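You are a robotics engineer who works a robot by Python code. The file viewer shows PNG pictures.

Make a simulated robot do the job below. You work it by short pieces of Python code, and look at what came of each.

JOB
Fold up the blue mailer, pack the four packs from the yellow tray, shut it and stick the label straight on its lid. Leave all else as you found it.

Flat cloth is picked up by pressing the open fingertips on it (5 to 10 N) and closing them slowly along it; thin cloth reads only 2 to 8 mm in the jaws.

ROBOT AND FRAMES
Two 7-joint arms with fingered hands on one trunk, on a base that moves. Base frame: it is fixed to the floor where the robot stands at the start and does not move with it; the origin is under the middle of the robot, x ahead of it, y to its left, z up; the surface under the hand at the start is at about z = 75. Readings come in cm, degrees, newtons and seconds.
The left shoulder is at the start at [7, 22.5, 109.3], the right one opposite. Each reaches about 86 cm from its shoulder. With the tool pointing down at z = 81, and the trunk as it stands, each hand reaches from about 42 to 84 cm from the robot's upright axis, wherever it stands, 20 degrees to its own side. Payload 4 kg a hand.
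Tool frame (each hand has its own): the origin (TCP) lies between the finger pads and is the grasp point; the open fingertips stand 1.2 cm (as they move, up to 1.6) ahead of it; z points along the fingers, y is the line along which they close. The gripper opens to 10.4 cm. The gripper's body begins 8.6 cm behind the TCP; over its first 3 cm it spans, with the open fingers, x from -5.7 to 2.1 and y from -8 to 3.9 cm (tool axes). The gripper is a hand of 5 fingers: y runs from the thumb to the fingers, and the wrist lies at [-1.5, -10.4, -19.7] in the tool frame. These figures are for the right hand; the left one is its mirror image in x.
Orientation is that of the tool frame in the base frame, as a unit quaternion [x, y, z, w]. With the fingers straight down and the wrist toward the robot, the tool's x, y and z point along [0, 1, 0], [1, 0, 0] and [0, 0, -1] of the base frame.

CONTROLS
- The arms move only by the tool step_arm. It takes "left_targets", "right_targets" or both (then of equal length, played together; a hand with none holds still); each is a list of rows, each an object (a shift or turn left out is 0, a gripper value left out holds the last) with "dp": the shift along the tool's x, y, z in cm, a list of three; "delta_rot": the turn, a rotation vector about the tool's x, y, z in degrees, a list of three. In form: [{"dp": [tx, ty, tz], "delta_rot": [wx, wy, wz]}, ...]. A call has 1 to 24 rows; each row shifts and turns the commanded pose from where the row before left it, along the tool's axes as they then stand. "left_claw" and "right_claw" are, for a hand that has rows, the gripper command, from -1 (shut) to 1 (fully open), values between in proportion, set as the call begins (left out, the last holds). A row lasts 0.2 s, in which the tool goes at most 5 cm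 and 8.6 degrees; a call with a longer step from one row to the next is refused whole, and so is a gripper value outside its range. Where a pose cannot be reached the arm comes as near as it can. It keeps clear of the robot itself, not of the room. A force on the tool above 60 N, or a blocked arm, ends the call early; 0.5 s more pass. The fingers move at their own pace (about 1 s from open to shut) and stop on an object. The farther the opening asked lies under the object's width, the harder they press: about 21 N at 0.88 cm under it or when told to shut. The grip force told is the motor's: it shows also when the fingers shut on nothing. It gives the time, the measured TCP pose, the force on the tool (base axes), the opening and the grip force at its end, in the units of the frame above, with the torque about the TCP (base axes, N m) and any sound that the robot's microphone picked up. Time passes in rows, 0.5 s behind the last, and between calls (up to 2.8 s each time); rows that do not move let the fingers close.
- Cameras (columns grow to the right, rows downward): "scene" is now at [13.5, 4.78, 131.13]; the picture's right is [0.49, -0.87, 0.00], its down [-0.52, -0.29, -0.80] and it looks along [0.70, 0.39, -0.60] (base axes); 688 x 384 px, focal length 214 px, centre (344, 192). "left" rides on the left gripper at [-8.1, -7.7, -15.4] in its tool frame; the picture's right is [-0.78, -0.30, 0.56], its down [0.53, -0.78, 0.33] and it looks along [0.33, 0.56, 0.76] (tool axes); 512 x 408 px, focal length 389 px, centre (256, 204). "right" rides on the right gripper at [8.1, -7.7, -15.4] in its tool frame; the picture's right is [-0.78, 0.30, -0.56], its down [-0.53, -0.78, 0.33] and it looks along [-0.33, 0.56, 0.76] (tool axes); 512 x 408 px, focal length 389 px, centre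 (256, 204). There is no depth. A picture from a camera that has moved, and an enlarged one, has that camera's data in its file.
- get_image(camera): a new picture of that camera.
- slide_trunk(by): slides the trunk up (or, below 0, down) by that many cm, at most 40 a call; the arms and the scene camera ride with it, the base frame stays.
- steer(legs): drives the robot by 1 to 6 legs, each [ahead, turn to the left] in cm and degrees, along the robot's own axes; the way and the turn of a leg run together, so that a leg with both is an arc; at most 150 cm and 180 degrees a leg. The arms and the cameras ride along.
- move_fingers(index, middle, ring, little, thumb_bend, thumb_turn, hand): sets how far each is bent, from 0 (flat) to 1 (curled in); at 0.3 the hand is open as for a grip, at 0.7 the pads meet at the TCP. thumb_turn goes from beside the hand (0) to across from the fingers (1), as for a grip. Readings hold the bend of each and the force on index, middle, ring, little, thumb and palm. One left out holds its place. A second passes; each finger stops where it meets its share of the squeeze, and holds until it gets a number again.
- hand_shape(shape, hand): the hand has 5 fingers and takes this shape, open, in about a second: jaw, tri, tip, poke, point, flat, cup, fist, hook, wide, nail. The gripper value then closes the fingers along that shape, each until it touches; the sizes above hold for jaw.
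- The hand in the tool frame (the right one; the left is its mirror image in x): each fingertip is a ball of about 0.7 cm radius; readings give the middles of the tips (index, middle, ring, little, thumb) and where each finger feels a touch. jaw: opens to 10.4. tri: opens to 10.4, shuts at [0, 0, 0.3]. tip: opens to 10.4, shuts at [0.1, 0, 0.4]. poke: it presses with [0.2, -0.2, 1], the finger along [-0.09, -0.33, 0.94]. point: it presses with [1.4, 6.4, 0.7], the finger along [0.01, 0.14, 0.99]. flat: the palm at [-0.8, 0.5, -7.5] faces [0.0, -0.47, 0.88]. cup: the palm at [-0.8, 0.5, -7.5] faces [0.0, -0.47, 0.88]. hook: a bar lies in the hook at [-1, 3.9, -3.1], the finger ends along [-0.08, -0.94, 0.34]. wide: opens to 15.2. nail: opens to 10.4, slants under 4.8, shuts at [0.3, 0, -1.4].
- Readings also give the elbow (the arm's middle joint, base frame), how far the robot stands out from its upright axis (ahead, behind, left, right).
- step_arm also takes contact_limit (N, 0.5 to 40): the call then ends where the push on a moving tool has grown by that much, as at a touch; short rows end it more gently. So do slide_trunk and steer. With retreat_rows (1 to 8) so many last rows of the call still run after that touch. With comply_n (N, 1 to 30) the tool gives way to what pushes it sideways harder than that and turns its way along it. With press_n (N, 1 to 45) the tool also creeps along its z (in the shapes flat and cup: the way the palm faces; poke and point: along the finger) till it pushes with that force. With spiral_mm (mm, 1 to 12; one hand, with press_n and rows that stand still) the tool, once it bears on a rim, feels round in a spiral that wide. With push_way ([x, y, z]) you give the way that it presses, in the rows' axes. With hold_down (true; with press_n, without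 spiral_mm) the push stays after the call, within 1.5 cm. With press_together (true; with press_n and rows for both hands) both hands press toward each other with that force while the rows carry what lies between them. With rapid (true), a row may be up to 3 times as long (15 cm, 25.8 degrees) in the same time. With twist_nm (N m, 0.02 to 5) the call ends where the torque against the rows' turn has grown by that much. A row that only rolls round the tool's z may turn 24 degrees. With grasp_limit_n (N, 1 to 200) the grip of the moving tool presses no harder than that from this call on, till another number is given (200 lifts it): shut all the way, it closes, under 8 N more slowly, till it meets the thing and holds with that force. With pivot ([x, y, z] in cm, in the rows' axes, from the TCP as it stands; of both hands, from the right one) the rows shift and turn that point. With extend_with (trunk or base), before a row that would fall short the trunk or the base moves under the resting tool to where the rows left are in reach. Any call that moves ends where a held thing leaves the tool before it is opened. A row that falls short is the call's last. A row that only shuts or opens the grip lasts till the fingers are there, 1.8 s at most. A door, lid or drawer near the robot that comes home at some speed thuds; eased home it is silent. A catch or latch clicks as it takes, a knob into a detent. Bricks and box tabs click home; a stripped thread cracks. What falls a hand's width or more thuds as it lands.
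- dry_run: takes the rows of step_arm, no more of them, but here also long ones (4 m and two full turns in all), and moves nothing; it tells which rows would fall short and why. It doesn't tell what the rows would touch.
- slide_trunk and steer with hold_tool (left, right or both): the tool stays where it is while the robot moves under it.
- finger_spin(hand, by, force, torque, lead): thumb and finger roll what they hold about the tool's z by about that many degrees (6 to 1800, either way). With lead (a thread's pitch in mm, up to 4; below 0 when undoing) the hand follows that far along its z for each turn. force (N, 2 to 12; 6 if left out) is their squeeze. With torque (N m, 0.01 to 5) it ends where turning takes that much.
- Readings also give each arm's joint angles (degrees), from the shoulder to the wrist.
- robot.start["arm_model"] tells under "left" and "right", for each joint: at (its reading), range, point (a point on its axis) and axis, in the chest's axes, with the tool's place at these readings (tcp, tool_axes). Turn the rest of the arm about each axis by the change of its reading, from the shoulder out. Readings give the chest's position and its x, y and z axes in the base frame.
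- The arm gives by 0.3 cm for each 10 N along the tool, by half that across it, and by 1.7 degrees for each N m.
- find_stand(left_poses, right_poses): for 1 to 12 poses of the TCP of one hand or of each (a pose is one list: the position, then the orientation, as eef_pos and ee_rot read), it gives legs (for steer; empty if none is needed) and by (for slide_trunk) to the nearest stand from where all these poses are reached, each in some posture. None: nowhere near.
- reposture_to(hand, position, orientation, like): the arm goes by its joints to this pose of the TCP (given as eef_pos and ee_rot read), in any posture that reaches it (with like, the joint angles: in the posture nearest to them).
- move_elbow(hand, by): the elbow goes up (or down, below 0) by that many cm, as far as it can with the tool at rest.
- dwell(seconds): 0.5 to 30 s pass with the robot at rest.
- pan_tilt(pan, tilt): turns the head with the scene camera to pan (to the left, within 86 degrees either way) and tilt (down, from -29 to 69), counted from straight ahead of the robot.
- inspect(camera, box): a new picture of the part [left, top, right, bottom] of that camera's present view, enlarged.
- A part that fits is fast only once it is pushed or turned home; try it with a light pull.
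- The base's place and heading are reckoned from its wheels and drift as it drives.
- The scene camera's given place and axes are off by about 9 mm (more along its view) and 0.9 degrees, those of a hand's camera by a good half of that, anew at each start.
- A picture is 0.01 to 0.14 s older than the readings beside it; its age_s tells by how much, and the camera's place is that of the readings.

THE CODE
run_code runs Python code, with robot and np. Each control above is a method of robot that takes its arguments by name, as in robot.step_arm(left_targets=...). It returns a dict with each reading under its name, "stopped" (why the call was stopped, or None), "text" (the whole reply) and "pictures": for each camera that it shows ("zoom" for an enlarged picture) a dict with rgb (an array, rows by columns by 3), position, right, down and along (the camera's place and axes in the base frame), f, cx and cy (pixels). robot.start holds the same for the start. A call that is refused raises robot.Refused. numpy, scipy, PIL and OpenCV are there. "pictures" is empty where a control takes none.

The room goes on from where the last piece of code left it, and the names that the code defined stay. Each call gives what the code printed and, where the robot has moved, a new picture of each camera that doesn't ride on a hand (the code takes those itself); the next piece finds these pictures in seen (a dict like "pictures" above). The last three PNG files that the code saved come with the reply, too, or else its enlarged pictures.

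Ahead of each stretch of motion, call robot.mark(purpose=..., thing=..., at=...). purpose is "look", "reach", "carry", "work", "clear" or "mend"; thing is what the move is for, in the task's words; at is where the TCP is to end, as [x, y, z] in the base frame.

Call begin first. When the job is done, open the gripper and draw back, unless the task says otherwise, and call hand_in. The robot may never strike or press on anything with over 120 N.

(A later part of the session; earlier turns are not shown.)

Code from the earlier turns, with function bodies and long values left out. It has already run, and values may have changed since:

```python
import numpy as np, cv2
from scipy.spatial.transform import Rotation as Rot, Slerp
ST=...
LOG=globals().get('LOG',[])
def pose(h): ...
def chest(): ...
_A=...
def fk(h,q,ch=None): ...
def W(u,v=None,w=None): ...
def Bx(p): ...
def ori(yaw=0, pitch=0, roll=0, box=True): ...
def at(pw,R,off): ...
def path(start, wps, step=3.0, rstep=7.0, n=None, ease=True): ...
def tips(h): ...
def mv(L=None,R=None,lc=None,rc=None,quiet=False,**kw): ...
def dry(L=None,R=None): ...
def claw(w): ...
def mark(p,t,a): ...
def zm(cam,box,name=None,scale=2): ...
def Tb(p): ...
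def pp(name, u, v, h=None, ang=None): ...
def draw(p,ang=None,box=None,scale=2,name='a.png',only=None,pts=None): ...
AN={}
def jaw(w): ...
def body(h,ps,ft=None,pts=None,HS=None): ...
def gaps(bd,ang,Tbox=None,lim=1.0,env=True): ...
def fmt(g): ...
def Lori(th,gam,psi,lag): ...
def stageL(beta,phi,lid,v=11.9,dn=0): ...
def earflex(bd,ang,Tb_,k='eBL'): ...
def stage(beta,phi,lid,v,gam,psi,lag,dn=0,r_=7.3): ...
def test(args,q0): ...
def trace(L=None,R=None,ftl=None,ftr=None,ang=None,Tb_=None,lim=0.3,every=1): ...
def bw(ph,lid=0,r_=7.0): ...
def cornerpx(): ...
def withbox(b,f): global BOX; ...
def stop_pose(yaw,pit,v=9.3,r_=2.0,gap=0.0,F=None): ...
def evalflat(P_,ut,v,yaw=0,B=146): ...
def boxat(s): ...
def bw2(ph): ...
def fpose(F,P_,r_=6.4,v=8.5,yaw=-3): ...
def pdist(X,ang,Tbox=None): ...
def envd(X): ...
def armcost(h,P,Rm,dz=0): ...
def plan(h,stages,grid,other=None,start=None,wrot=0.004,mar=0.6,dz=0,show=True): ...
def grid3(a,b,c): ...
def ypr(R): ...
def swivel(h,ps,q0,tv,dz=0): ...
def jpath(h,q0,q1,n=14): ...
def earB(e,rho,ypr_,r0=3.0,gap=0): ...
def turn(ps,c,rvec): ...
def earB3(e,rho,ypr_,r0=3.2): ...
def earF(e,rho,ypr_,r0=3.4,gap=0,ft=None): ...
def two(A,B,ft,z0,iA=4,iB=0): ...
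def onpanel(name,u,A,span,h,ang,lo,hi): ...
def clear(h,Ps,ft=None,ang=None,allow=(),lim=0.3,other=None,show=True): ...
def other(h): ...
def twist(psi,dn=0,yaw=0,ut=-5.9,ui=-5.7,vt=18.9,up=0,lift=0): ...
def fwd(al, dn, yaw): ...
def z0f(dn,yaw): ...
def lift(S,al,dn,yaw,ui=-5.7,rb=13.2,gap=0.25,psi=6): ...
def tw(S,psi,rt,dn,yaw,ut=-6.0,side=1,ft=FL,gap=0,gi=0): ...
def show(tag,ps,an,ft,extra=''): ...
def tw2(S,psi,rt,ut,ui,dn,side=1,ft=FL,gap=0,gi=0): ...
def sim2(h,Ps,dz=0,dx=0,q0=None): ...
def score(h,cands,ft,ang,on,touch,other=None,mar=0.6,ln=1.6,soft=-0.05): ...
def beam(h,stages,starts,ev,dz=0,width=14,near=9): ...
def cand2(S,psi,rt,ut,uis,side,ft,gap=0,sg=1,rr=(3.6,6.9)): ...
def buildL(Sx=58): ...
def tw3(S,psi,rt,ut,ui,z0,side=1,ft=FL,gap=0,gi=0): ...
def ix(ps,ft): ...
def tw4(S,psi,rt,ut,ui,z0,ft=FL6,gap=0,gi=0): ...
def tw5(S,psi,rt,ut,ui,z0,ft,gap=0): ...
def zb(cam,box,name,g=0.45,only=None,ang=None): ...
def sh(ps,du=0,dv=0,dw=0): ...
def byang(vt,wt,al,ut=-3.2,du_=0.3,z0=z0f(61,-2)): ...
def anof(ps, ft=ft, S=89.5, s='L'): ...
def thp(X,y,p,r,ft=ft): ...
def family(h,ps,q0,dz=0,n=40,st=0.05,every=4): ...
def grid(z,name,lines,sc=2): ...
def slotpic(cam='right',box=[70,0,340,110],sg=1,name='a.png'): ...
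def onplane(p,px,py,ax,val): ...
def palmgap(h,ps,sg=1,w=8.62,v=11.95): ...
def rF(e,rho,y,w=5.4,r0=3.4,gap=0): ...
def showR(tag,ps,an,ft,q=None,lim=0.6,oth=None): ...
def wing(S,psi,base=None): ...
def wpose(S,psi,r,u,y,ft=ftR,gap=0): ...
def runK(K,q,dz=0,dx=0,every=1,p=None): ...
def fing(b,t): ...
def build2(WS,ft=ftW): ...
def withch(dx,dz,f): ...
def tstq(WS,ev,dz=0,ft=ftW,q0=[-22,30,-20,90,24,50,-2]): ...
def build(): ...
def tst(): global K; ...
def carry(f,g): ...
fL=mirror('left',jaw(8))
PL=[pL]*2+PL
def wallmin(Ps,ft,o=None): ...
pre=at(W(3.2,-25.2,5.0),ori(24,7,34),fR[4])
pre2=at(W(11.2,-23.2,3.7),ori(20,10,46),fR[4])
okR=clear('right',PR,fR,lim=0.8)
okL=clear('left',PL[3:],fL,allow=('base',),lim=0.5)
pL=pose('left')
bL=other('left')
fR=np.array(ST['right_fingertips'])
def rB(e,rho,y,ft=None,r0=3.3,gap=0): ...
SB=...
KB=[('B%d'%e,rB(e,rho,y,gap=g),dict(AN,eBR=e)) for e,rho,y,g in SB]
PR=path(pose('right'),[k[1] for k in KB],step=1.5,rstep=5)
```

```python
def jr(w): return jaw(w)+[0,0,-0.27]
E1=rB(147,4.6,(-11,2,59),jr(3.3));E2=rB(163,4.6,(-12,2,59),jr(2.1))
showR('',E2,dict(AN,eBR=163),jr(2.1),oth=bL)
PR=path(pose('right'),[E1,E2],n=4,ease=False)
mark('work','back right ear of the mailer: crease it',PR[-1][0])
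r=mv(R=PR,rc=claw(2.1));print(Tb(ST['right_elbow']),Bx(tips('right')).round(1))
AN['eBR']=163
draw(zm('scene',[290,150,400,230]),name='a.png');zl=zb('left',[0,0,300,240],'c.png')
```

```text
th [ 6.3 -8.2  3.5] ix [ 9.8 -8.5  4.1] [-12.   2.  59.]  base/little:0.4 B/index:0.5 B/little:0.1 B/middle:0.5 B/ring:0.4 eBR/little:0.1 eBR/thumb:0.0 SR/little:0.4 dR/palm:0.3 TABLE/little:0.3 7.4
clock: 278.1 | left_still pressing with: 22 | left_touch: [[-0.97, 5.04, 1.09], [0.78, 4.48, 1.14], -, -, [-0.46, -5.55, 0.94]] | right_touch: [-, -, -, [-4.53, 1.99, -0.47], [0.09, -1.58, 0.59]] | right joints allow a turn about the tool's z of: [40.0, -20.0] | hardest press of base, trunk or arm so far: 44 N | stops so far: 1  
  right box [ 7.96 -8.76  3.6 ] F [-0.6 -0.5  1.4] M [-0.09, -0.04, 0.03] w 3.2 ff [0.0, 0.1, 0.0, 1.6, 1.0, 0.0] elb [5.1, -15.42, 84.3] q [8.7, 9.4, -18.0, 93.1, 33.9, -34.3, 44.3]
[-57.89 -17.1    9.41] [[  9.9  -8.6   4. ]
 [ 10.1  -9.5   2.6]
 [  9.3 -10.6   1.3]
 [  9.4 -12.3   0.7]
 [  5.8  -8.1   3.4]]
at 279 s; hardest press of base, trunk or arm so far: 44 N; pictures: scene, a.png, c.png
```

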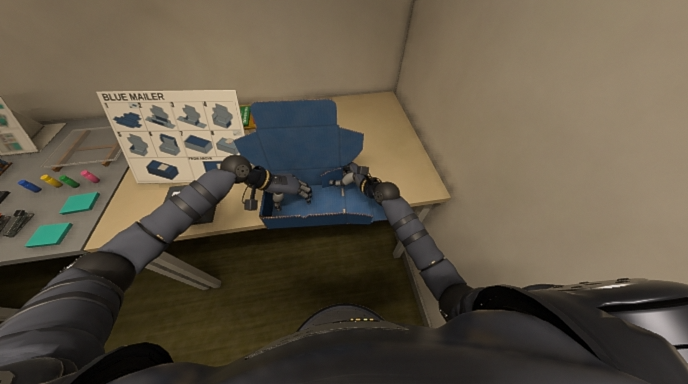

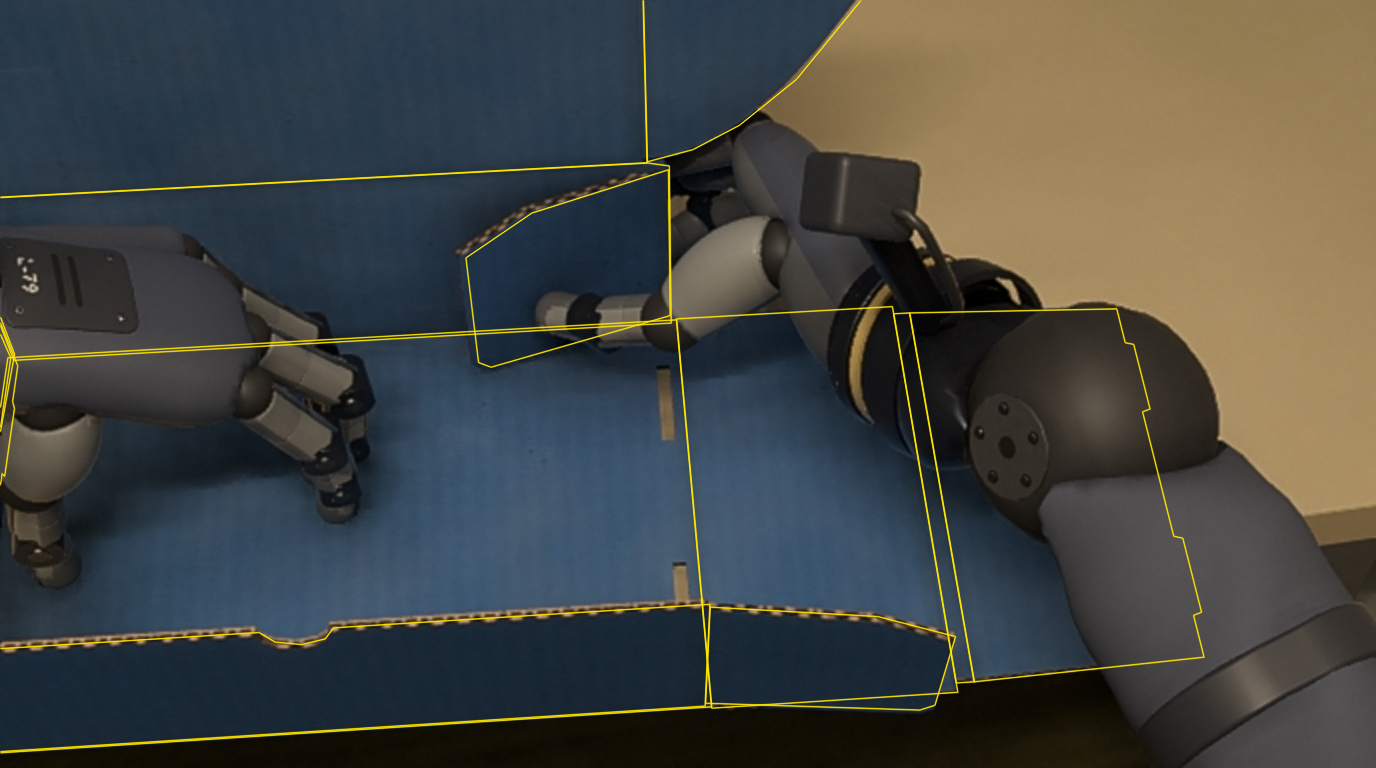

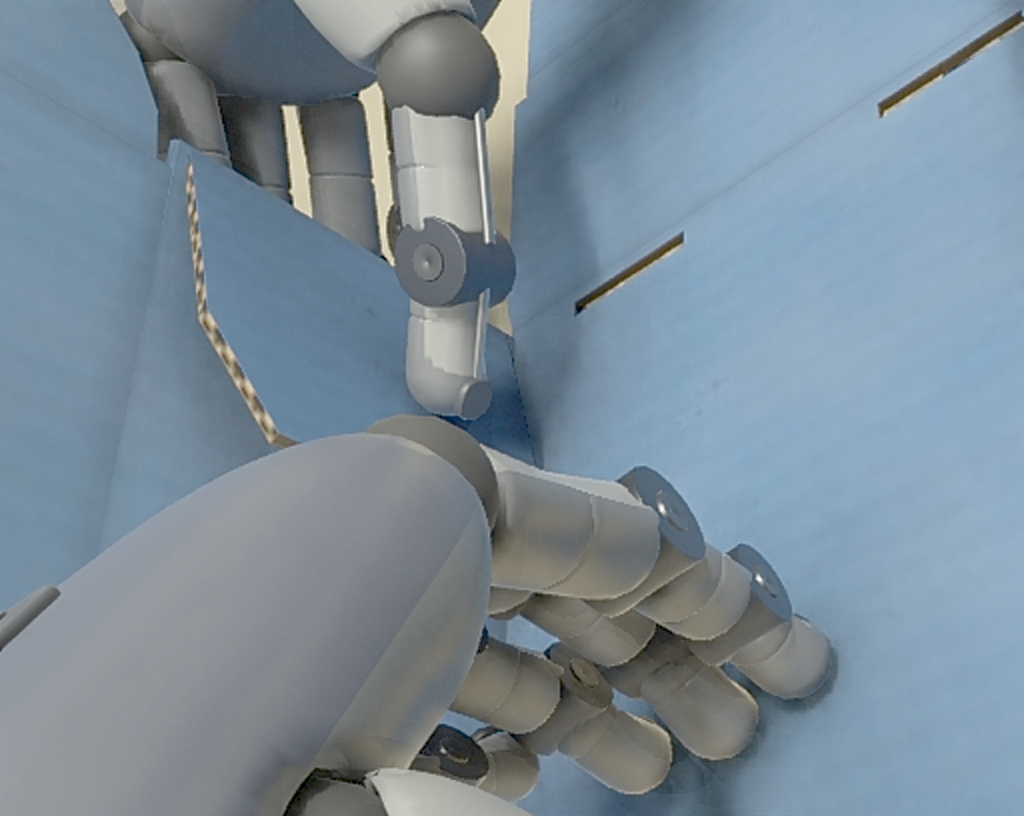

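```python
f5=jr(5.4)
def rF(e,rho,y,ft=None,r0=3.4,gap=0):
    ft=f5 if ft is None else ft
    return at(W(pp('eFR',-8.2-r0,-12.34-rho,-0.75-gap,dict(AN,eFR=e))),ori(*y),ft[0])
a=dict(AN,eBR=82)
KB=[('b%d'%e,rB(e,rho,y,f5),dict(AN,eBR=e)) for e,rho,y in((130,4.7,(-10,2,58)),(105,5.0,(-6,3,57)),(80,5.4,(0,5,55)))]
KB+=[('o0',at(W(1.8,-17.6,3.9),ori(0,8,53),f5[4]),a),('out',at(W(-2,-22.6,4.0),ori(-6,12,49),f5[0]),a),('out2',at(W(-10.2,-22.3,3.6),ori(-12,14,47),f5[0]),a),('F0',rF(-6,6.5,(-13,14,47),gap=1.0),a)]
for (n,ps,an),(_,q_,e,er,o) in zip(KB,runK([k[:2] for k in KB],ST['right_joint angles'],p=pose('right'))): showR(n,ps,an,f5,o[-1],lim=0.6,oth=bL)
PR=path(pose('right'),[k[1] for k in KB],step=2.0,rstep=6);print(len(PR),wallmin(PR,f5).min())
for ps in PR[7:]:
    g=[x for x in gaps(body('right',ps,f5),a,lim=0.5)]
    if g: print(Bx(ps[0]).round(1),fmt(g))
dry(R=PR)
```

```text
b130 th [  4.3 -10.    3.7] ix [ 11.1 -10.8   4.4] [-10.   2.  58.] q[9, 14, -19, 94, 40, -35, 42] el[-58, -20, 10] e0.0 eBR/thumb:0.1 8.3
b105 th [  3.4 -11.9   3.7] ix [ 10.2 -12.2   4.5] [-6.  3. 57.] q[10, 20, -21, 95, 49, -34, 37] el[-58, -23, 11] e0.0 eBR/thumb:0.1 10.0
b80 th [  3.3 -14.1   3.8] ix [ 10.1 -13.7   4.8] [-0.  5. 55.] q[13, 27, -24, 93, 62, -34, 27] el[-57, -26, 13] e0.0 eBR/thumb:0.0 12.2
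o0 th [  1.8 -17.6   3.9] ix [  8.5 -17.1   5.3] [ 0.  8. 53.] q[9, 32, -22, 97, 65, -31, 23] el[-59, -29, 14] e0.0 WALL/forearm:0.6 15.5
out th [ -8.6 -22.4   2.2] ix [ -2.  -22.6   4. ] [-6. 12. 49.] q[-19, 35, -10, 116, 51, -23, 30] el[-72, -31, 15] e0.0 WALL/forearm:-1.3 20.9
out2 th [-16.7 -21.4   1.6] ix [-10.2 -22.3   3.6] [-12.  14.  47.] q[-38, 23, -3, 127, 35, -19, 29] el[-82, -25, 16] e0.0  22.8
F0 th [-17.5 -17.6   1.2] ix [-11.  -18.6   3.2] [-13.  14.  47.] q[-39, 14, -7, 127, 28, -21, 27] el[-83, -19, 15] e0.0 eFR/index:0.6 19.9
19 -2.6
dry: every row is in reach
at 279 s; hardest press of base, trunk or arm so far: 44 N; pictures: scene
```

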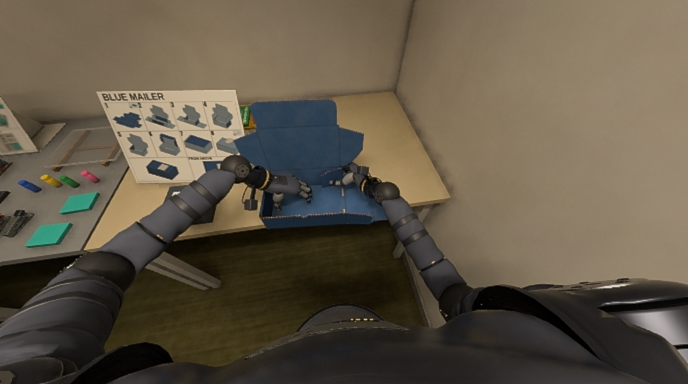

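```python
LG=[l for l in LOG if 'clock' in l and 'left_eef_pos' in l]
def lg(t): return min(LG,key=lambda l:abs(l['clock']-t))
def check(h,t0,t1):
    a,b=lg(t0),lg(t1);o_=ST['chest position'],ST['chest axes'];ST['chest position'],ST['chest axes']=a['chest position'],a['chest axes']
    P_=lambda l:(np.array(l[h+'_eef_pos']),Rot.from_quat(l[h+'_ee_rot']))
    o=sim2(h,path(P_(a),[P_(b)],step=1,rstep=3,ease=False),q0=a[h+'_joint angles']);ST['chest position'],ST['chest axes']=o_
    print(t0,t1,'from',np.round(a[h+'_joint angles']),'sim',o[-1][0].round(0),'real',np.round(b[h+'_joint angles']))
for t0,t1 in((194.2,198.4),(200.3,204.5),(204.5,207.9),(210.2,213.3),(217.7,221.5),(229.2,230.7),(232.6,235.7)): check('left',t0,t1)
check('right',266.9,271.4);check('right',272.9,276.8)
```

```text
194.2 198.4 from [ 37.  20. -24.  65.  88. -55. -10.] sim [ 13.  12. -23. 101.  34. -43.  51.] real [ 14.  13. -24. 100.  34. -42.  53.]
200.3 204.5 from [ 15.  14. -28.  99.  31. -38.  58.] sim [-37.   9. -21. 137. -17. -33.  61.] real [-37.  10. -21. 137. -17. -33.  62.]
204.5 207.9 from [-37.  10. -21. 137. -17. -33.  62.] sim [ -9.   9. -29. 127.  -2. -54.  56.] real [ -6.  14. -34. 127.  -4. -54.  64.]
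210.2 213.3 from [ -3.  15. -34. 126.   4. -55.  62.] sim [-36.  18. -15. 134. -17. -20.  69.] real [-37.  16. -14. 135. -13. -20.  65.]
217.7 221.5 from [ -37.   22.  -24.  124. -100.  -31.  145.] sim [-25.  13. -27. 134. -80. -23. 133.] real [-25.  14. -28. 134. -79. -24. 132.]
229.2 230.7 from [ -2.  13. -52. 139. -53. -63.  26.] sim [  3.  25. -50. 144. -35. -58.  20.] real [  3.  26. -50. 144. -36. -58.  21.]
232.6 235.7 from [ -4.  26. -43. 135. -54. -38.  42.] sim [ 43.  47. -64. 130.   9. -28.  25.] real [ 44.  48. -66. 130.   8. -28.  27.]
266.9 271.4 from [  24.   11.   -8.  111.   40. -100.  -27.] sim [ 33.   6.  18.  61.  57. -78. -27.] real [ 32.  13.   5.  61.  69. -71. -23.]
272.9 276.8 from [ 32.  13.   5.  61.  69. -71. -24.] sim [  6.  -8.   5.  95.  40. -51.  15.] real [  7.   9. -13.  94.  43. -38.  34.]
at 279 s; hardest press of base, trunk or arm so far: 44 N; pictures: none, as the robot has not moved
```

```python
def sim2(h,Ps,dz=0,dx=0,q0=None,bar=10):
    c,Rc=chest();ch=(c+Rc[:,0]*dx+[0,0,dz],Rc);q=np.array(q0 if q0 is not None else ST[h+'_joint angles'],float);lo,hi=_A[h]['rng'].T;out=[];sg=1 if h=='left' else -1
    def step(q,p,R,ch):
        t,Rt,pts,axs=fk(h,q,ch);e=np.r_[p-t,20*Rot.from_matrix(R.as_matrix()@Rt.T).as_rotvec()];J=np.vstack([np.cross(axs,t-pts).T,20*axs.T])
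        Ji=J.T@np.linalg.inv(J@J.T+(0.3 if q[3]>20 else 20)*np.eye(6));dq=Ji@e;v=0
        E=ch[1].T@(pts[3]-ch[0]);v=(17.5+bar)-E[1]*sg-max(E[0]-20,0)
        if v>0.05:
            nv=np.linalg.svd(J)[2][-1];Je=np.cross(axs,pts[3]-pts).T;Je[:,3:]=0;dv=(Je@nv)@ch[1][:,1]*sg
            if abs(dv)>1.5: dq=dq+nv*np.clip(v/dv,-.04,.04)
            else: v=0
        dq*=min(1,0.08/(abs(dq).max()+1e-9));return np.clip(q+np.degrees(dq),lo,hi),np.linalg.norm(e),pts,v
    if q0 is None and (dz or dx):
        for f in np.linspace(0,1,12):
            for k in range(4): q,e,pts,v=step(q,*pose(h),(c+(Rc[:,0]*dx+[0,0,dz])*f,Rc))
    for p,R in Ps:
        for k in range(25):
            q,e,pts,v=step(q,p,R,ch)
            if e<0.05 and v<0.2: break
        out.append((q,e,0,pts))
    return out
check('right',272.9,276.8);check('right',266.9,271.4);check('left',204.5,207.9)
KB=[('b%d'%e,rB(e,rho,y,f5),dict(AN,eBR=e)) for e,rho,y in((130,4.7,(-12,2,57)),(105,5.0,(-12,2,53)),(80,5.4,(-14,2,48)))]
KB+=[('o0',at(W(1.0,-16.8,3.9),ori(-18,3,40),f5[4]),a),('out',at(W(-2,-22.2,4.0),ori(-22,6,32),f5[0]),a),('out2',at(W(-10.2,-22.2,3.7),ori(-22,9,33),f5[0]),a),('F0',rF(-6,6.5,(-20,11,38),gap=1.0),a)]
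SF=[(0,5.9,(-19,12,41)),(25,5.9,(-18,12,43)),(52,5.7,(-17,11,44)),(80,5.4,(-15,10,44)),(105,5.1,(-13,9,44)),(128,4.9,(-11,8,44))]
KF=[('F%d'%e,rF(e,rho,y),dict(a,eFR=e)) for e,rho,y in SF]
for (n,ps,an),(_,q_,e,er,o) in zip(KB+KF,runK([k[:2] for k in KB+KF],ST['right_joint angles'],p=pose('right'))): showR(n,ps,an,f5,o[-1],lim=0.6,oth=bL)
PR=path(pose('right'),[k[1] for k in KB],step=2.0,rstep=6);print(len(PR),wallmin(PR,f5))
for ps in PR[7:]:
    g=[x for x in gaps(body('right',ps,f5),a,lim=0.7)]
    if g: print(Bx(ps[0]).round(1),fmt(g))
dry(R=PR)
```

```text
272.9 276.8 from [ 32.  13.   5.  61.  69. -71. -24.] sim [  7.   9. -13.  95.  42. -38.  35.] real [  7.   9. -13.  94.  43. -38.  34.]
266.9 271.4 from [  24.   11.   -8.  111.   40. -100.  -27.] sim [ 33.   6.  18.  61.  57. -78. -27.] real [ 32.  13.   5.  61.  69. -71. -23.]
204.5 207.9 from [-37.  10. -21. 137. -17. -33.  62.] sim [ -8.  10. -31. 127.  -3. -54.  58.] real [ -6.  14. -34. 127.  -4. -54.  64.]
b130 th [  4.3 -10.    3.7] ix [ 11.1 -11.    4.4] [-12.   2.  57.] q[8, 13, -17, 96, 35, -36, 45] el[-58, -19, 10] e0.0 eBR/thumb:0.1 8.3
b105 th [  3.4 -11.9   3.7] ix [ 10.2 -12.9   4.4] [-12.   2.  53.] q[7, 14, -16, 100, 32, -41, 46] el[-59, -20, 10] e0.0 eBR/thumb:0.1 10.0
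b80 th [  3.3 -14.1   3.8] ix [ 10.  -15.3   4.4] [-14.   2.  48.] q[6, 15, -14, 103, 26, -46, 49] el[-60, -20, 10] e0.0 eBR/thumb:0.0 12.2
o0 th [  1.  -16.8   3.9] ix [  7.6 -18.4   4.6] [-18.   3.  40.] q[2, 14, -13, 111, 15, -55, 53] el[-62, -20, 9] e0.0  14.8
out th [ -8.5 -20.2   3.1] ix [ -2.  -22.2   4. ] [-22.   6.  32.] q[-16, 14, -11, 128, -1, -58, 56] el[-72, -20, 10] e0.0 eFR/thumb:-0.3 20.1
out2 th [-16.6 -20.2   2.4] ix [-10.2 -22.2   3.7] [-22.   9.  33.] q[-35, 13, -11, 137, -10, -45, 57] el[-82, -19, 14] e0.0  22.7
F0 th [-17.4 -16.8   1.7] ix [-11.  -18.6   3.2] [-20.  11.  38.] q[-37, 11, -15, 133, -12, -36, 58] el[-83, -18, 14] e0.0  19.9
F0 th [-15.8 -16.6   1.7] ix [ -9.3 -18.2   3.4] [-19.  12.  41.] q[-34, 14, -14, 131, -8, -33, 59] el[-81, -19, 14] e0.0 eFR/index:-0.3 eFR/middle:0.0 18.8
F25 th [-13.2 -16.5   1.9] ix [ -6.8 -18.    3.6] [-18.  12.  43.] q[-29, 17, -15, 128, -3, -33, 60] el[-78, -21, 13] e0.0 eFR/index:0.1 17.6
F52 th [-11.1 -15.1   2.2] ix [ -4.5 -16.5   3.8] [-17.  11.  44.] q[-23, 17, -17, 125, 0, -35, 60] el[-75, -21, 11] e0.0 eFR/index:0.1 15.4
F80 th [ -9.9 -12.9   2.4] ix [ -3.4 -14.1   3.9] [-15.  10.  44.] q[-18, 16, -19, 123, 1, -39, 59] el[-73, -20, 11] e0.0 eFR/index:0.1 12.8
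F105 th [-10.  -10.8   2.5] ix [ -3.4 -11.8   3.9] [-13.   9.  44.] q[-16, 15, -22, 122, 1, -41, 58] el[-72, -19, 10] e0.0 eFR/index:0.1 10.6
F128 th [-10.9  -9.2   2.6] ix [ -4.2 -10.    3.9] [-11.   8.  44.] q[-15, 14, -24, 122, 1, -42, 57] el[-72, -19, 10] e0.0 eFR/index:0.1 9.1
19 [11.1 10.1  9.2  8.8  8.7  8.8  8.8  8.5  8.3  8.3  8.5  9.   9.   9.2  9.4  9.6  9.7 10.5 11. ]
[ -3.9 -21.5   3.8] eFR/thumb:0.2
[ -5.7 -21.6   3.7] eFR/thumb:-0.4
[-14.4 -18.2   2.6] eFR/index:0.6
dry: every row is in reach
at 279 s; hardest press of base, trunk or arm so far: 44 N; pictures: scene
```

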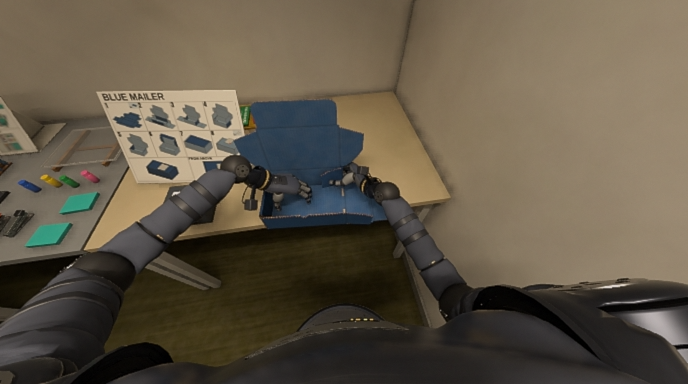

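```python
KB=KB[:3]+[('o0',at(W(0.5,-17.6,3.9),ori(-17,3,41),f5[4]),a),('out',at(W(-6.0,-22.0,3.4),ori(-19,6,34),f5[4]),a),('out1',at(W(-11.0,-21.9,3.0),ori(-20,7,33),f5[4]),a),('out2',at(W(-10.3,-22.4,3.7),ori(-21,9,34),f5[0]),a),('F0',rF(-6,6.6,(-20,11,38),gap=1.2),a)]
PR=path(pose('right'),[k[1] for k in KB],step=2.0,rstep=6);wm=wallmin(PR,f5);print(len(PR),wm.min())
bad=False
for ps in path(pose('right'),[k[1] for k in KB],n=60,ease=False)[20:]:
    g=[x for x in gaps(body('right',ps,f5),a,lim=0.7)]
    if g: print(Bx(ps[0]).round(1),fmt(g));bad|=any(x[0]=='eFR' and x[2]<0.45 for x in g)
if not bad and wm.min()>4 and dry(R=PR):
    mark('reach','front right ear of the mailer',PR[-1][0])
    r=mv(R=PR,rc=claw(5.4));print(Tb(ST['right_elbow']),Bx(tips('right')).round(1))
    AN['eBR']=82
    zs=zm('scene',[270,140,420,250]);draw(zs,name='a.png');zr=zb('right',[0,0,512,408],'b.png');zl=zb('left',[0,0,400,240],'c.png')
```

```text
20 5.9
dry: every row is in reach
clock: 283.3 | left_still pressing with: 22 | left_touch: [[-1.08, 5.06, 1.14], [0.91, 4.42, 1.11], -, -, [-0.42, -5.43, 0.96]] | right joints allow a turn about the tool's z of: [20.0, -310.0] | hardest press of base, trunk or arm so far: 44 N | stops so far: 1  
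  right box [-14.7  -18.35   2.52] F [-0.2  0.5  1.3] M [0.01, -0.01, 0.04] w 5.4 ff [0.0, 0.0, 0.0, 0.1, 0.0, 0.0] elb [-19.94, -18.46, 89.57] q [-38.4, 11.3, -14.6, 133.1, -12.5, -34.4, 58.7]
[-83.11 -17.68  14.68] [[-11.3 -18.9   3.3]
 [-11.5 -20.2   2.2]
 [-12.1 -21.7   1.5]
 [-12.5 -23.6   1.5]
 [-17.8 -17.    1.6]]
at 283 s; hardest press of base, trunk or arm so far: 44 N; pictures: scene, a.png, b.png, c.png
```

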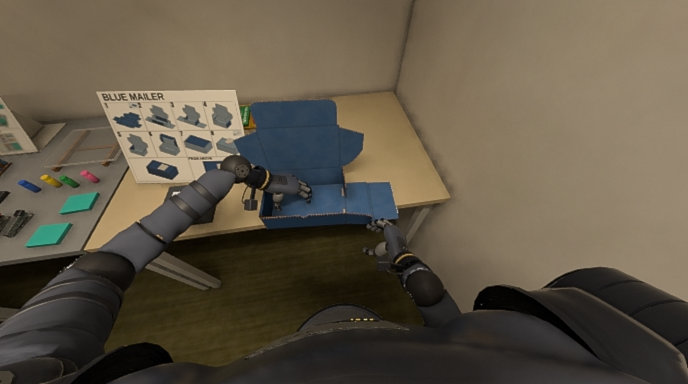

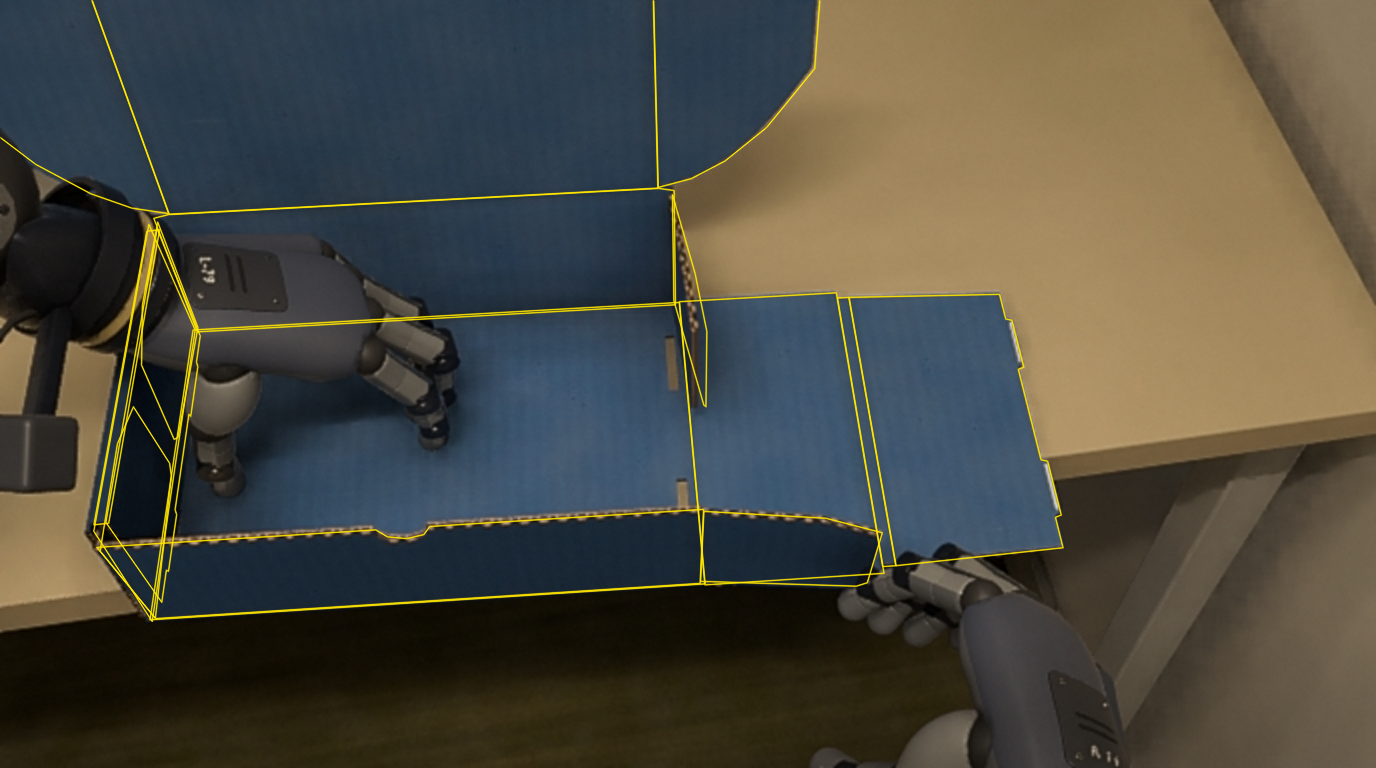

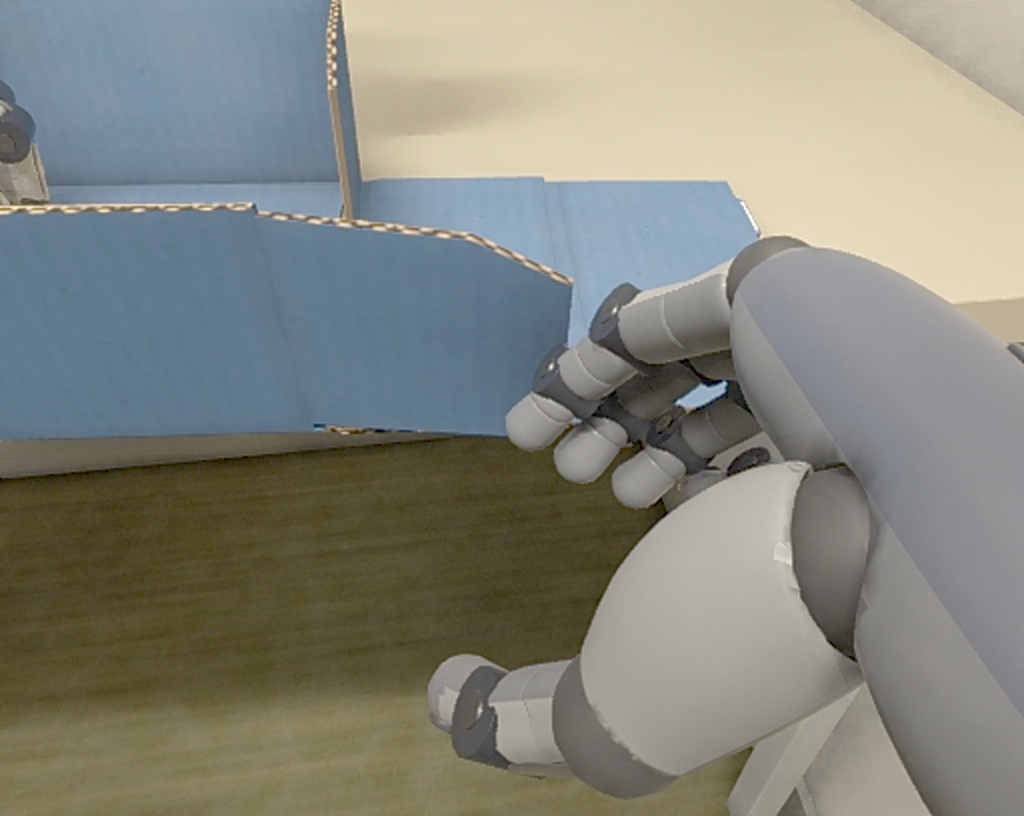

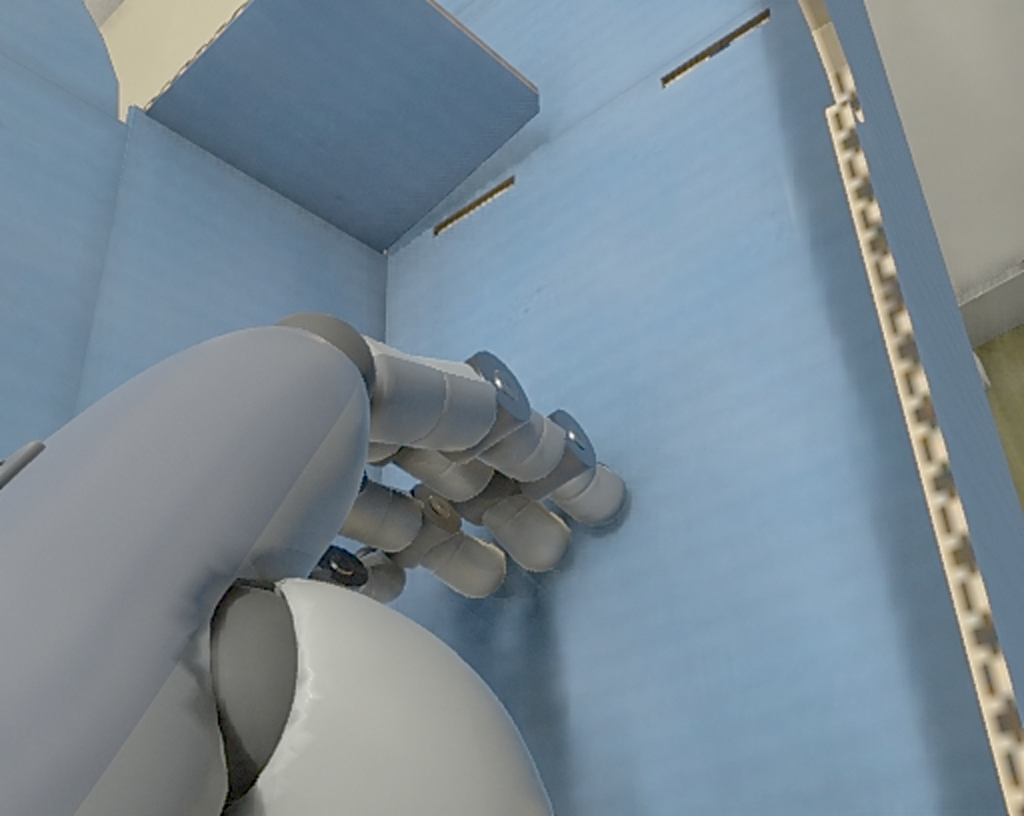

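```python
AN['eBR']=85;a=dict(AN)
f5=np.array(ST['right_fingertips']);print(f5)
SF=[(0,6.0,(-19,12,40)),(25,5.9,(-18,12,42)),(52,5.7,(-17,11,43)),(80,5.4,(-15,10,43)),(105,5.1,(-13,9,43)),(128,4.9,(-11,8,43))]
KF=[('F%d'%e,rF(e,rho,y,r0=3.7),dict(a,eFR=e)) for e,rho,y in SF]
E1=rF(147,4.7,(-8,7,44),jr(3.3),r0=3.7);E2=rF(163,4.7,(-6,6,44),jr(2.1),r0=3.7)
for n,ps,an in KF: showR(n,ps,an,f5,oth=bL)
showR('147',E1,dict(a,eFR=147),jr(3.3),oth=bL);showR('163',E2,dict(a,eFR=163),jr(2.1),oth=bL)
PR=path(pose('right'),[k[1] for k in KF],step=1.5,rstep=5);wm=wallmin(PR,f5);print(len(PR),wm.min())
if wm.min()>4 and dry(R=PR+[E1,E2]):
    mark('work','front right ear of the mailer: fold it in and crease it',E2[0])
    r=mv(R=PR)
    if not r['stopped'] and max(ST['right_finger forces'])<3:
        r=mv(R=path(pose('right'),[E1,E2],n=4,ease=False),rc=claw(2.1));AN['eFR']=163
    print(Tb(ST['right_elbow']),Bx(tips('right')).round(1))
    zs=zm('scene',[270,140,420,250]);draw(zs,name='a.png');zr=zb('right',[0,0,512,408],'b.png')
```

```text
[[ 0.59  3.44  0.36]
 [-1.06  3.48  0.39]
 [-2.86  3.36 -0.05]
 [-4.31  3.68 -1.22]
 [-0.06 -3.52  0.29]]
F0 th [-15.9 -16.7   1.9] ix [ -9.4 -18.3   3.7] [-19.  12.  40.]  eFR/index:-0.3 eFR/middle:-0.0 18.9
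F25 th [-13.4 -16.5   2.1] ix [ -6.8 -18.    3.9] [-18.  12.  42.]  eFR/index:0.1 17.6
F52 th [-11.2 -15.    2.4] ix [ -4.6 -16.5   4.1] [-17.  11.  43.]  eFR/index:0.1 15.4
F80 th [-10.1 -12.8   2.6] ix [ -3.4 -14.1   4.2] [-15.  10.  43.]  eFR/index:0.1 12.8
F105 th [-10.2 -10.8   2.8] ix [ -3.4 -11.8   4.2] [-13.   9.  43.]  eFR/index:0.1 10.6
F128 th [-11.   -9.2   2.8] ix [ -4.2 -10.    4.2] [-11.   8.  43.]  eFR/index:0.1 9.1
147 th [-10.   -8.7   3.2] ix [-5.3 -8.9  4.1] [-8.  7. 44.]  eFR/index:0.1 8.7
163 th [-9.9 -8.2  3.3] ix [-6.4 -8.1  4. ] [-6.  6. 44.]  F/thumb:0.6 eFR/index:0.1 eFR/middle:0.3 8.7
12 7.9
dry: every row is in reach
clock: 286.2 | left_still pressing with: 22 | left_touch: [[-1.07, 5.14, 1.16], [0.72, 4.51, 1.1], -, -, [-0.36, -5.45, 1.05]] | right_touch: [[0.92, 3.08, 0.72], -, -, -, -] | right joints allow a turn about the tool's z of: [30.0, -320.0] | hardest press of base, trunk or arm so far: 44 N | stops so far: 1  
  right box [-7.58 -9.72  3.69] F [ 1.3 -0.9  0.8] M [0.02, 0.02, -0.05] w 5.51 ff [0.9, 0.0, 0.0, 0.0, 0.0, 0.0] elb [-8.02, -17.89, 84.83] q [-15.0, 13.2, -24.5, 123.2, -0.3, -44.0, 57.4]
clock: 288.3 | left_still pressing with: 22 | left_touch: [[-0.98, 5.01, 1.19], [0.83, 4.54, 1.07], -, -, [-0.45, -5.5, 0.94]] | right_touch: [-, [-1.11, 0.87, 0.4], -, -, [0.06, -0.35, 0.17]] | right joints allow a turn about the tool's z of: [40.0, -320.0] | hardest press of base, trunk or arm so far: 44 N | stops so far: 1  
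  right box [-8.41 -8.72  3.53] F [-3.   1.4  0.1] M [-0.02, -0.02, 0.03] w 2.18 ff [0.0, 1.5, 0.0, 0.0, 4.4, 0.1] elb [-6.18, -20.16, 84.77] q [-12.1, 17.2, -26.6, 122.5, 7.4, -44.0, 56.0]
[-69.58 -20.71   9.88] [[ -6.5  -8.4   4. ]
 [ -7.1  -9.4   2.6]
 [ -6.7 -10.9   1.8]
 [ -6.8 -12.8   1.6]
 [ -9.4  -8.5   3.5]]
at 288 s; hardest press of base, trunk or arm so far: 44 N; pictures: scene, a.png, b.png
```

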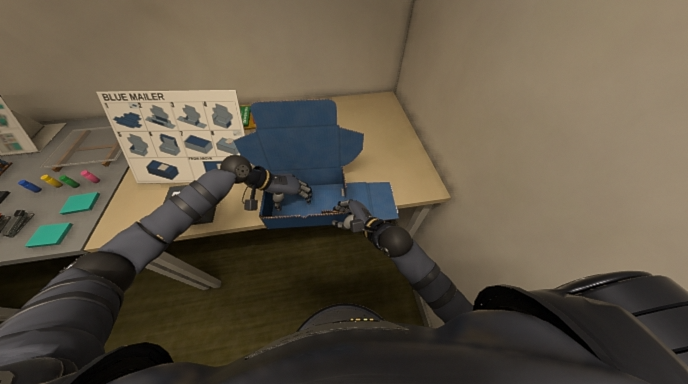

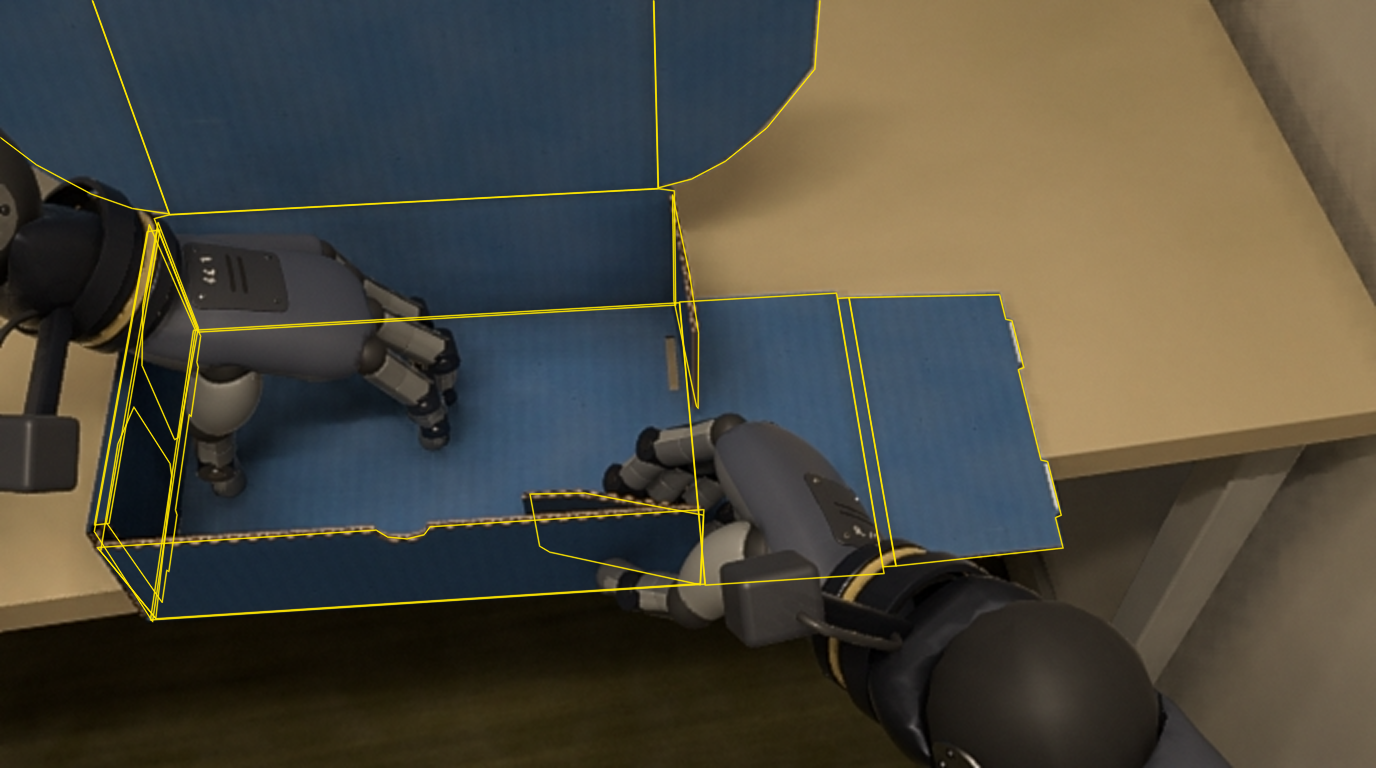

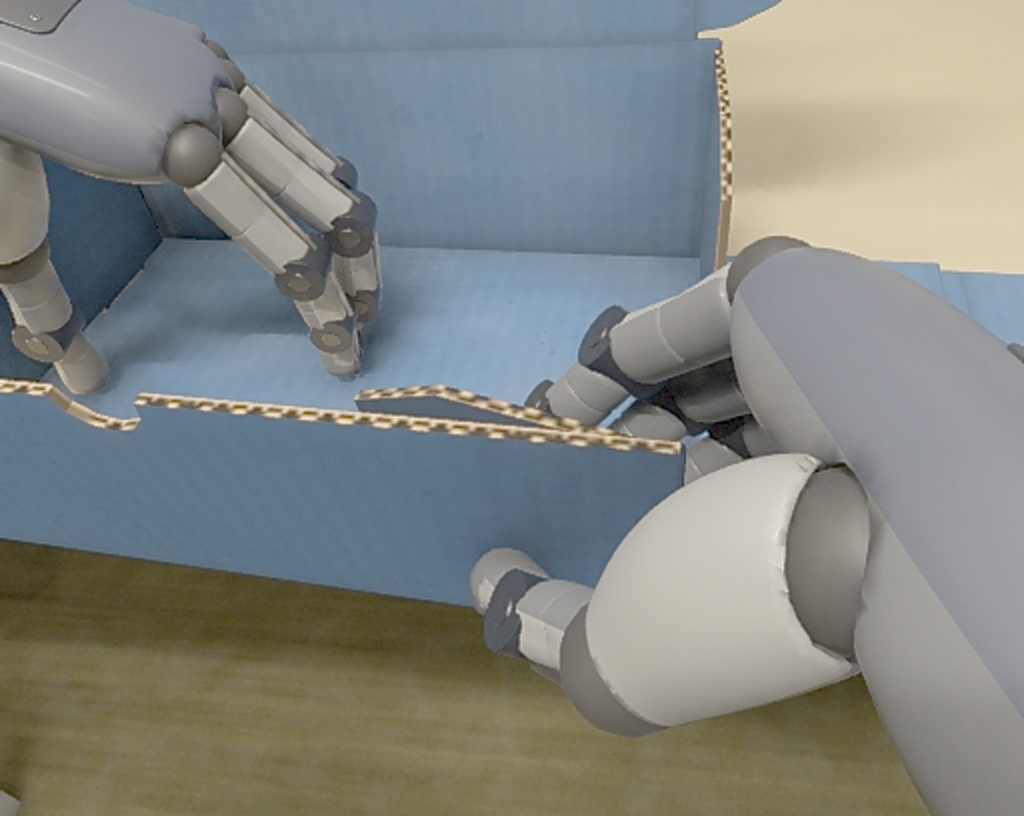

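```python
ANe=dict(AN,eBR=85,eFR=85)
def wing(S,psi,base=None):
    an=dict(base or ANe);sp=min(psi*0.62,90);an.update(SR=S,spR=sp,inR=psi-sp)
    e=float(np.clip(S,85,90));an.update(eBR=e,eFR=e);return an
ftW=fing(0.38,0.43);print(np.linalg.norm(ftW[0]-ftW[4]))
f5=jr(5.4)
KT=[('f%d'%e,rF(e,rho,y,f5,r0=3.7),dict(ANe,eFR=e),f5) for e,rho,y in((130,4.8,(-12,7,42)),(105,5.1,(-15,9,40)),(80,5.4,(-18,13,36)))]
KT+=[('t1',at(W(-6.0,-19.5,4.4),ori(-18,28,24),f5[0]),ANe,f5),('t2',at(W(-10.6,-24,3.0),ori(-10,50,10),f5[0]),ANe,f5),('t3',at(W(-10.8,-25.6,-1.2),ori(-2,66,2),f5[0]),ANe,f5)]
WS=[(0,0,4.6,-6.3,(2,72,0),1.2),(10,6,5.2,-6.3,(2,70,0),0.4),(25,16,5.6,-6.3,(4,64,0),0),(45,28,5.8,-5.5,(8,54,-2),0),(65,34,5.8,-3.8,(14,45,-6),0),(85,36,5.8,-2.0,(23,38,-12),0),(90,50,5.6,-0.8,(33,33,-16),0),(89.5,65,5.3,-0.2,(41,30,-17),0),(89.5,80,4.9,-0.2,(43,28,-17),0),(89.5,98,4.7,-0.2,(44,28,-17),0),(89.5,114,4.7,-0.2,(44,28,-17),0)]
KW=[k+(ftW,) for k in build2(WS,ftW)]
for (n,ps,an,f),(_,q_,e,er,o) in zip(KT+KW,runK([k[:2] for k in KT+KW],ST['right_joint angles'],p=pose('right'))): showR(n,ps,an,f,o[-1],lim=0.5,oth=bL)
```

```text
9.410413029337025
f130 th [-11.1  -9.    3. ] ix [-4.3 -9.9  4.1] [-12.   7.  42.] q[-15, 12, -24, 124, -2, -47, 58] el[-72, -18, 10] e0.0 eFR/index:0.1 9.1
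f105 th [-10.  -10.6   2.9] ix [ -3.4 -11.8   4.2] [-15.   9.  40.] q[-16, 11, -23, 124, -6, -47, 58] el[-72, -17, 10] e0.0 eFR/index:0.1 10.6
f80 th [ -9.8 -12.6   2.5] ix [ -3.4 -14.1   4.2] [-18.  13.  36.] q[-18, 10, -22, 125, -15, -46, 60] el[-73, -17, 10] e0.0 eFR/index:0.1 12.8
t1 th [-11.9 -18.2   1.1] ix [ -6.  -19.5   4.4] [-18.  28.  24.] q[-30, 10, -21, 127, -43, -36, 67] el[-79, -17, 12] e0.0  18.7
t2 th [-15.  -23.8  -2.2] ix [-10.6 -24.    3. ] [-10.  50.  10.] q[-38, 17, -23, 115, -109, -36, 120] el[-83, -21, 15] e0.0  24.5
t3 th [-13.7 -26.1  -7.4] ix [-10.8 -25.6  -1.2] [-2. 66.  2.] q[-27, 22, -31, 91, -130, -60, 143] el[-77, -23, 13] e0.0  26.4
W0/0 th [ -9.3 -26.7 -10.8] ix [ -6.3 -26.   -1.9] [ 2. 72.  0.] q[-16, 21, -34, 75, -135, -67, 152] el[-72, -23, 11] e0.0 inR/index:0.4 inR/middle:-0.4 inR/ring:-0.2 25.5
W10/6 th [ -9.6 -27.3  -6.8] ix [ -6.3 -26.6   1.9] [ 2. 70. -0.] q[-21, 25, -31, 89, -131, -59, 146] el[-74, -25, 13] e0.0 inR/index:-0.4 inR/middle:-0.7 inR/ring:0.4 25.6
W25/16 th [-10.5 -26.2  -1.4] ix [ -6.3 -25.3   7. ] [ 4. 64.  0.] q[-29, 27, -25, 108, -122, -44, 134] el[-78, -26, 14] e0.0 inR/index:-0.6 inR/middle:-0.1 24.5
W45/28 th [-11.  -22.5   4.3] ix [ -5.5 -21.1  11.8] [ 8. 54. -2.] q[-36, 10, -14, 126, -98, -15, 97] el[-82, -17, 14] e0.0 inR/index:-0.4 21.2
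W65/34 th [-10.2 -18.2   7.5] ix [ -3.8 -16.   14. ] [14. 45. -6.] q[-22, 18, -29, 133, -50, -37, 48] el[-75, -21, 12] e0.0 inR/index:0.0 17.0
W85/36 th [ -8.7 -14.3   8.7] ix [ -2.  -10.8  14.3] [ 23.  38. -12.] q[-9, 18, -38, 132, -36, -51, 32] el[-68, -21, 10] e0.0 SR/thumb:0.3 inR/index:0.0 12.2
W90/50 th [ -7.2 -13.3   8.2] ix [-0.8 -8.5 13.1] [ 33.  33. -16.] q[0, 21, -40, 130, -24, -54, 25] el[-64, -23, 10] e0.0 eFR/thumb:0.2 SR/thumb:-0.1 spR/thumb:-0.1 inR/index:0.0 inR/thumb:0.4 9.4
W89/65 th [ -6.1 -13.6   7.4] ix [-0.2 -7.8 11.8] [ 41.  30. -17.] q[5, 27, -41, 128, -11, -52, 21] el[-61, -26, 12] e0.0 eFR/thumb:0.4 SR/thumb:0.2 spR/thumb:0.5 inR/index:0.0 8.1
W89/80 th [ -6.  -13.6   6.3] ix [-0.2 -7.5 10.4] [ 43.  28. -17.] q[7, 28, -42, 126, -8, -51, 20] el[-60, -26, 12] e0.0 eFR/thumb:0.4 SR/thumb:0.2 inR/index:0.0 7.2
W89/98 th [ -5.9 -13.6   4.7] ix [-0.2 -7.3  8.8] [ 44.  28. -17.] q[6, 29, -43, 124, -9, -47, 20] el[-60, -27, 12] e0.0 eFR/thumb:0.4 SR/thumb:0.2 inR/index:0.0 inR/middle:0.4 WALL/forearm:2.8 6.3
W89/114 th [ -5.9 -13.7   3.3] ix [-0.2 -7.4  7.4] [ 44.  28. -17.] q[5, 28, -43, 122, -10, -45, 21] el[-61, -26, 12] e0.0 F/thenar:0.4 F/thumb:0.2 eFR/thumb:0.2 SR/thenar:0.1 SR/thumb:-0.1 spR/thenar:0.3 spR/thumb:0.1 inR/index:0.0 inR/middle:0.0 inR/ring:0.2 WALL/forearm:2.9 5.9
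at 288 s; hardest press of base, trunk or arm so far: 44 N; pictures: none, as the robot has not moved
```

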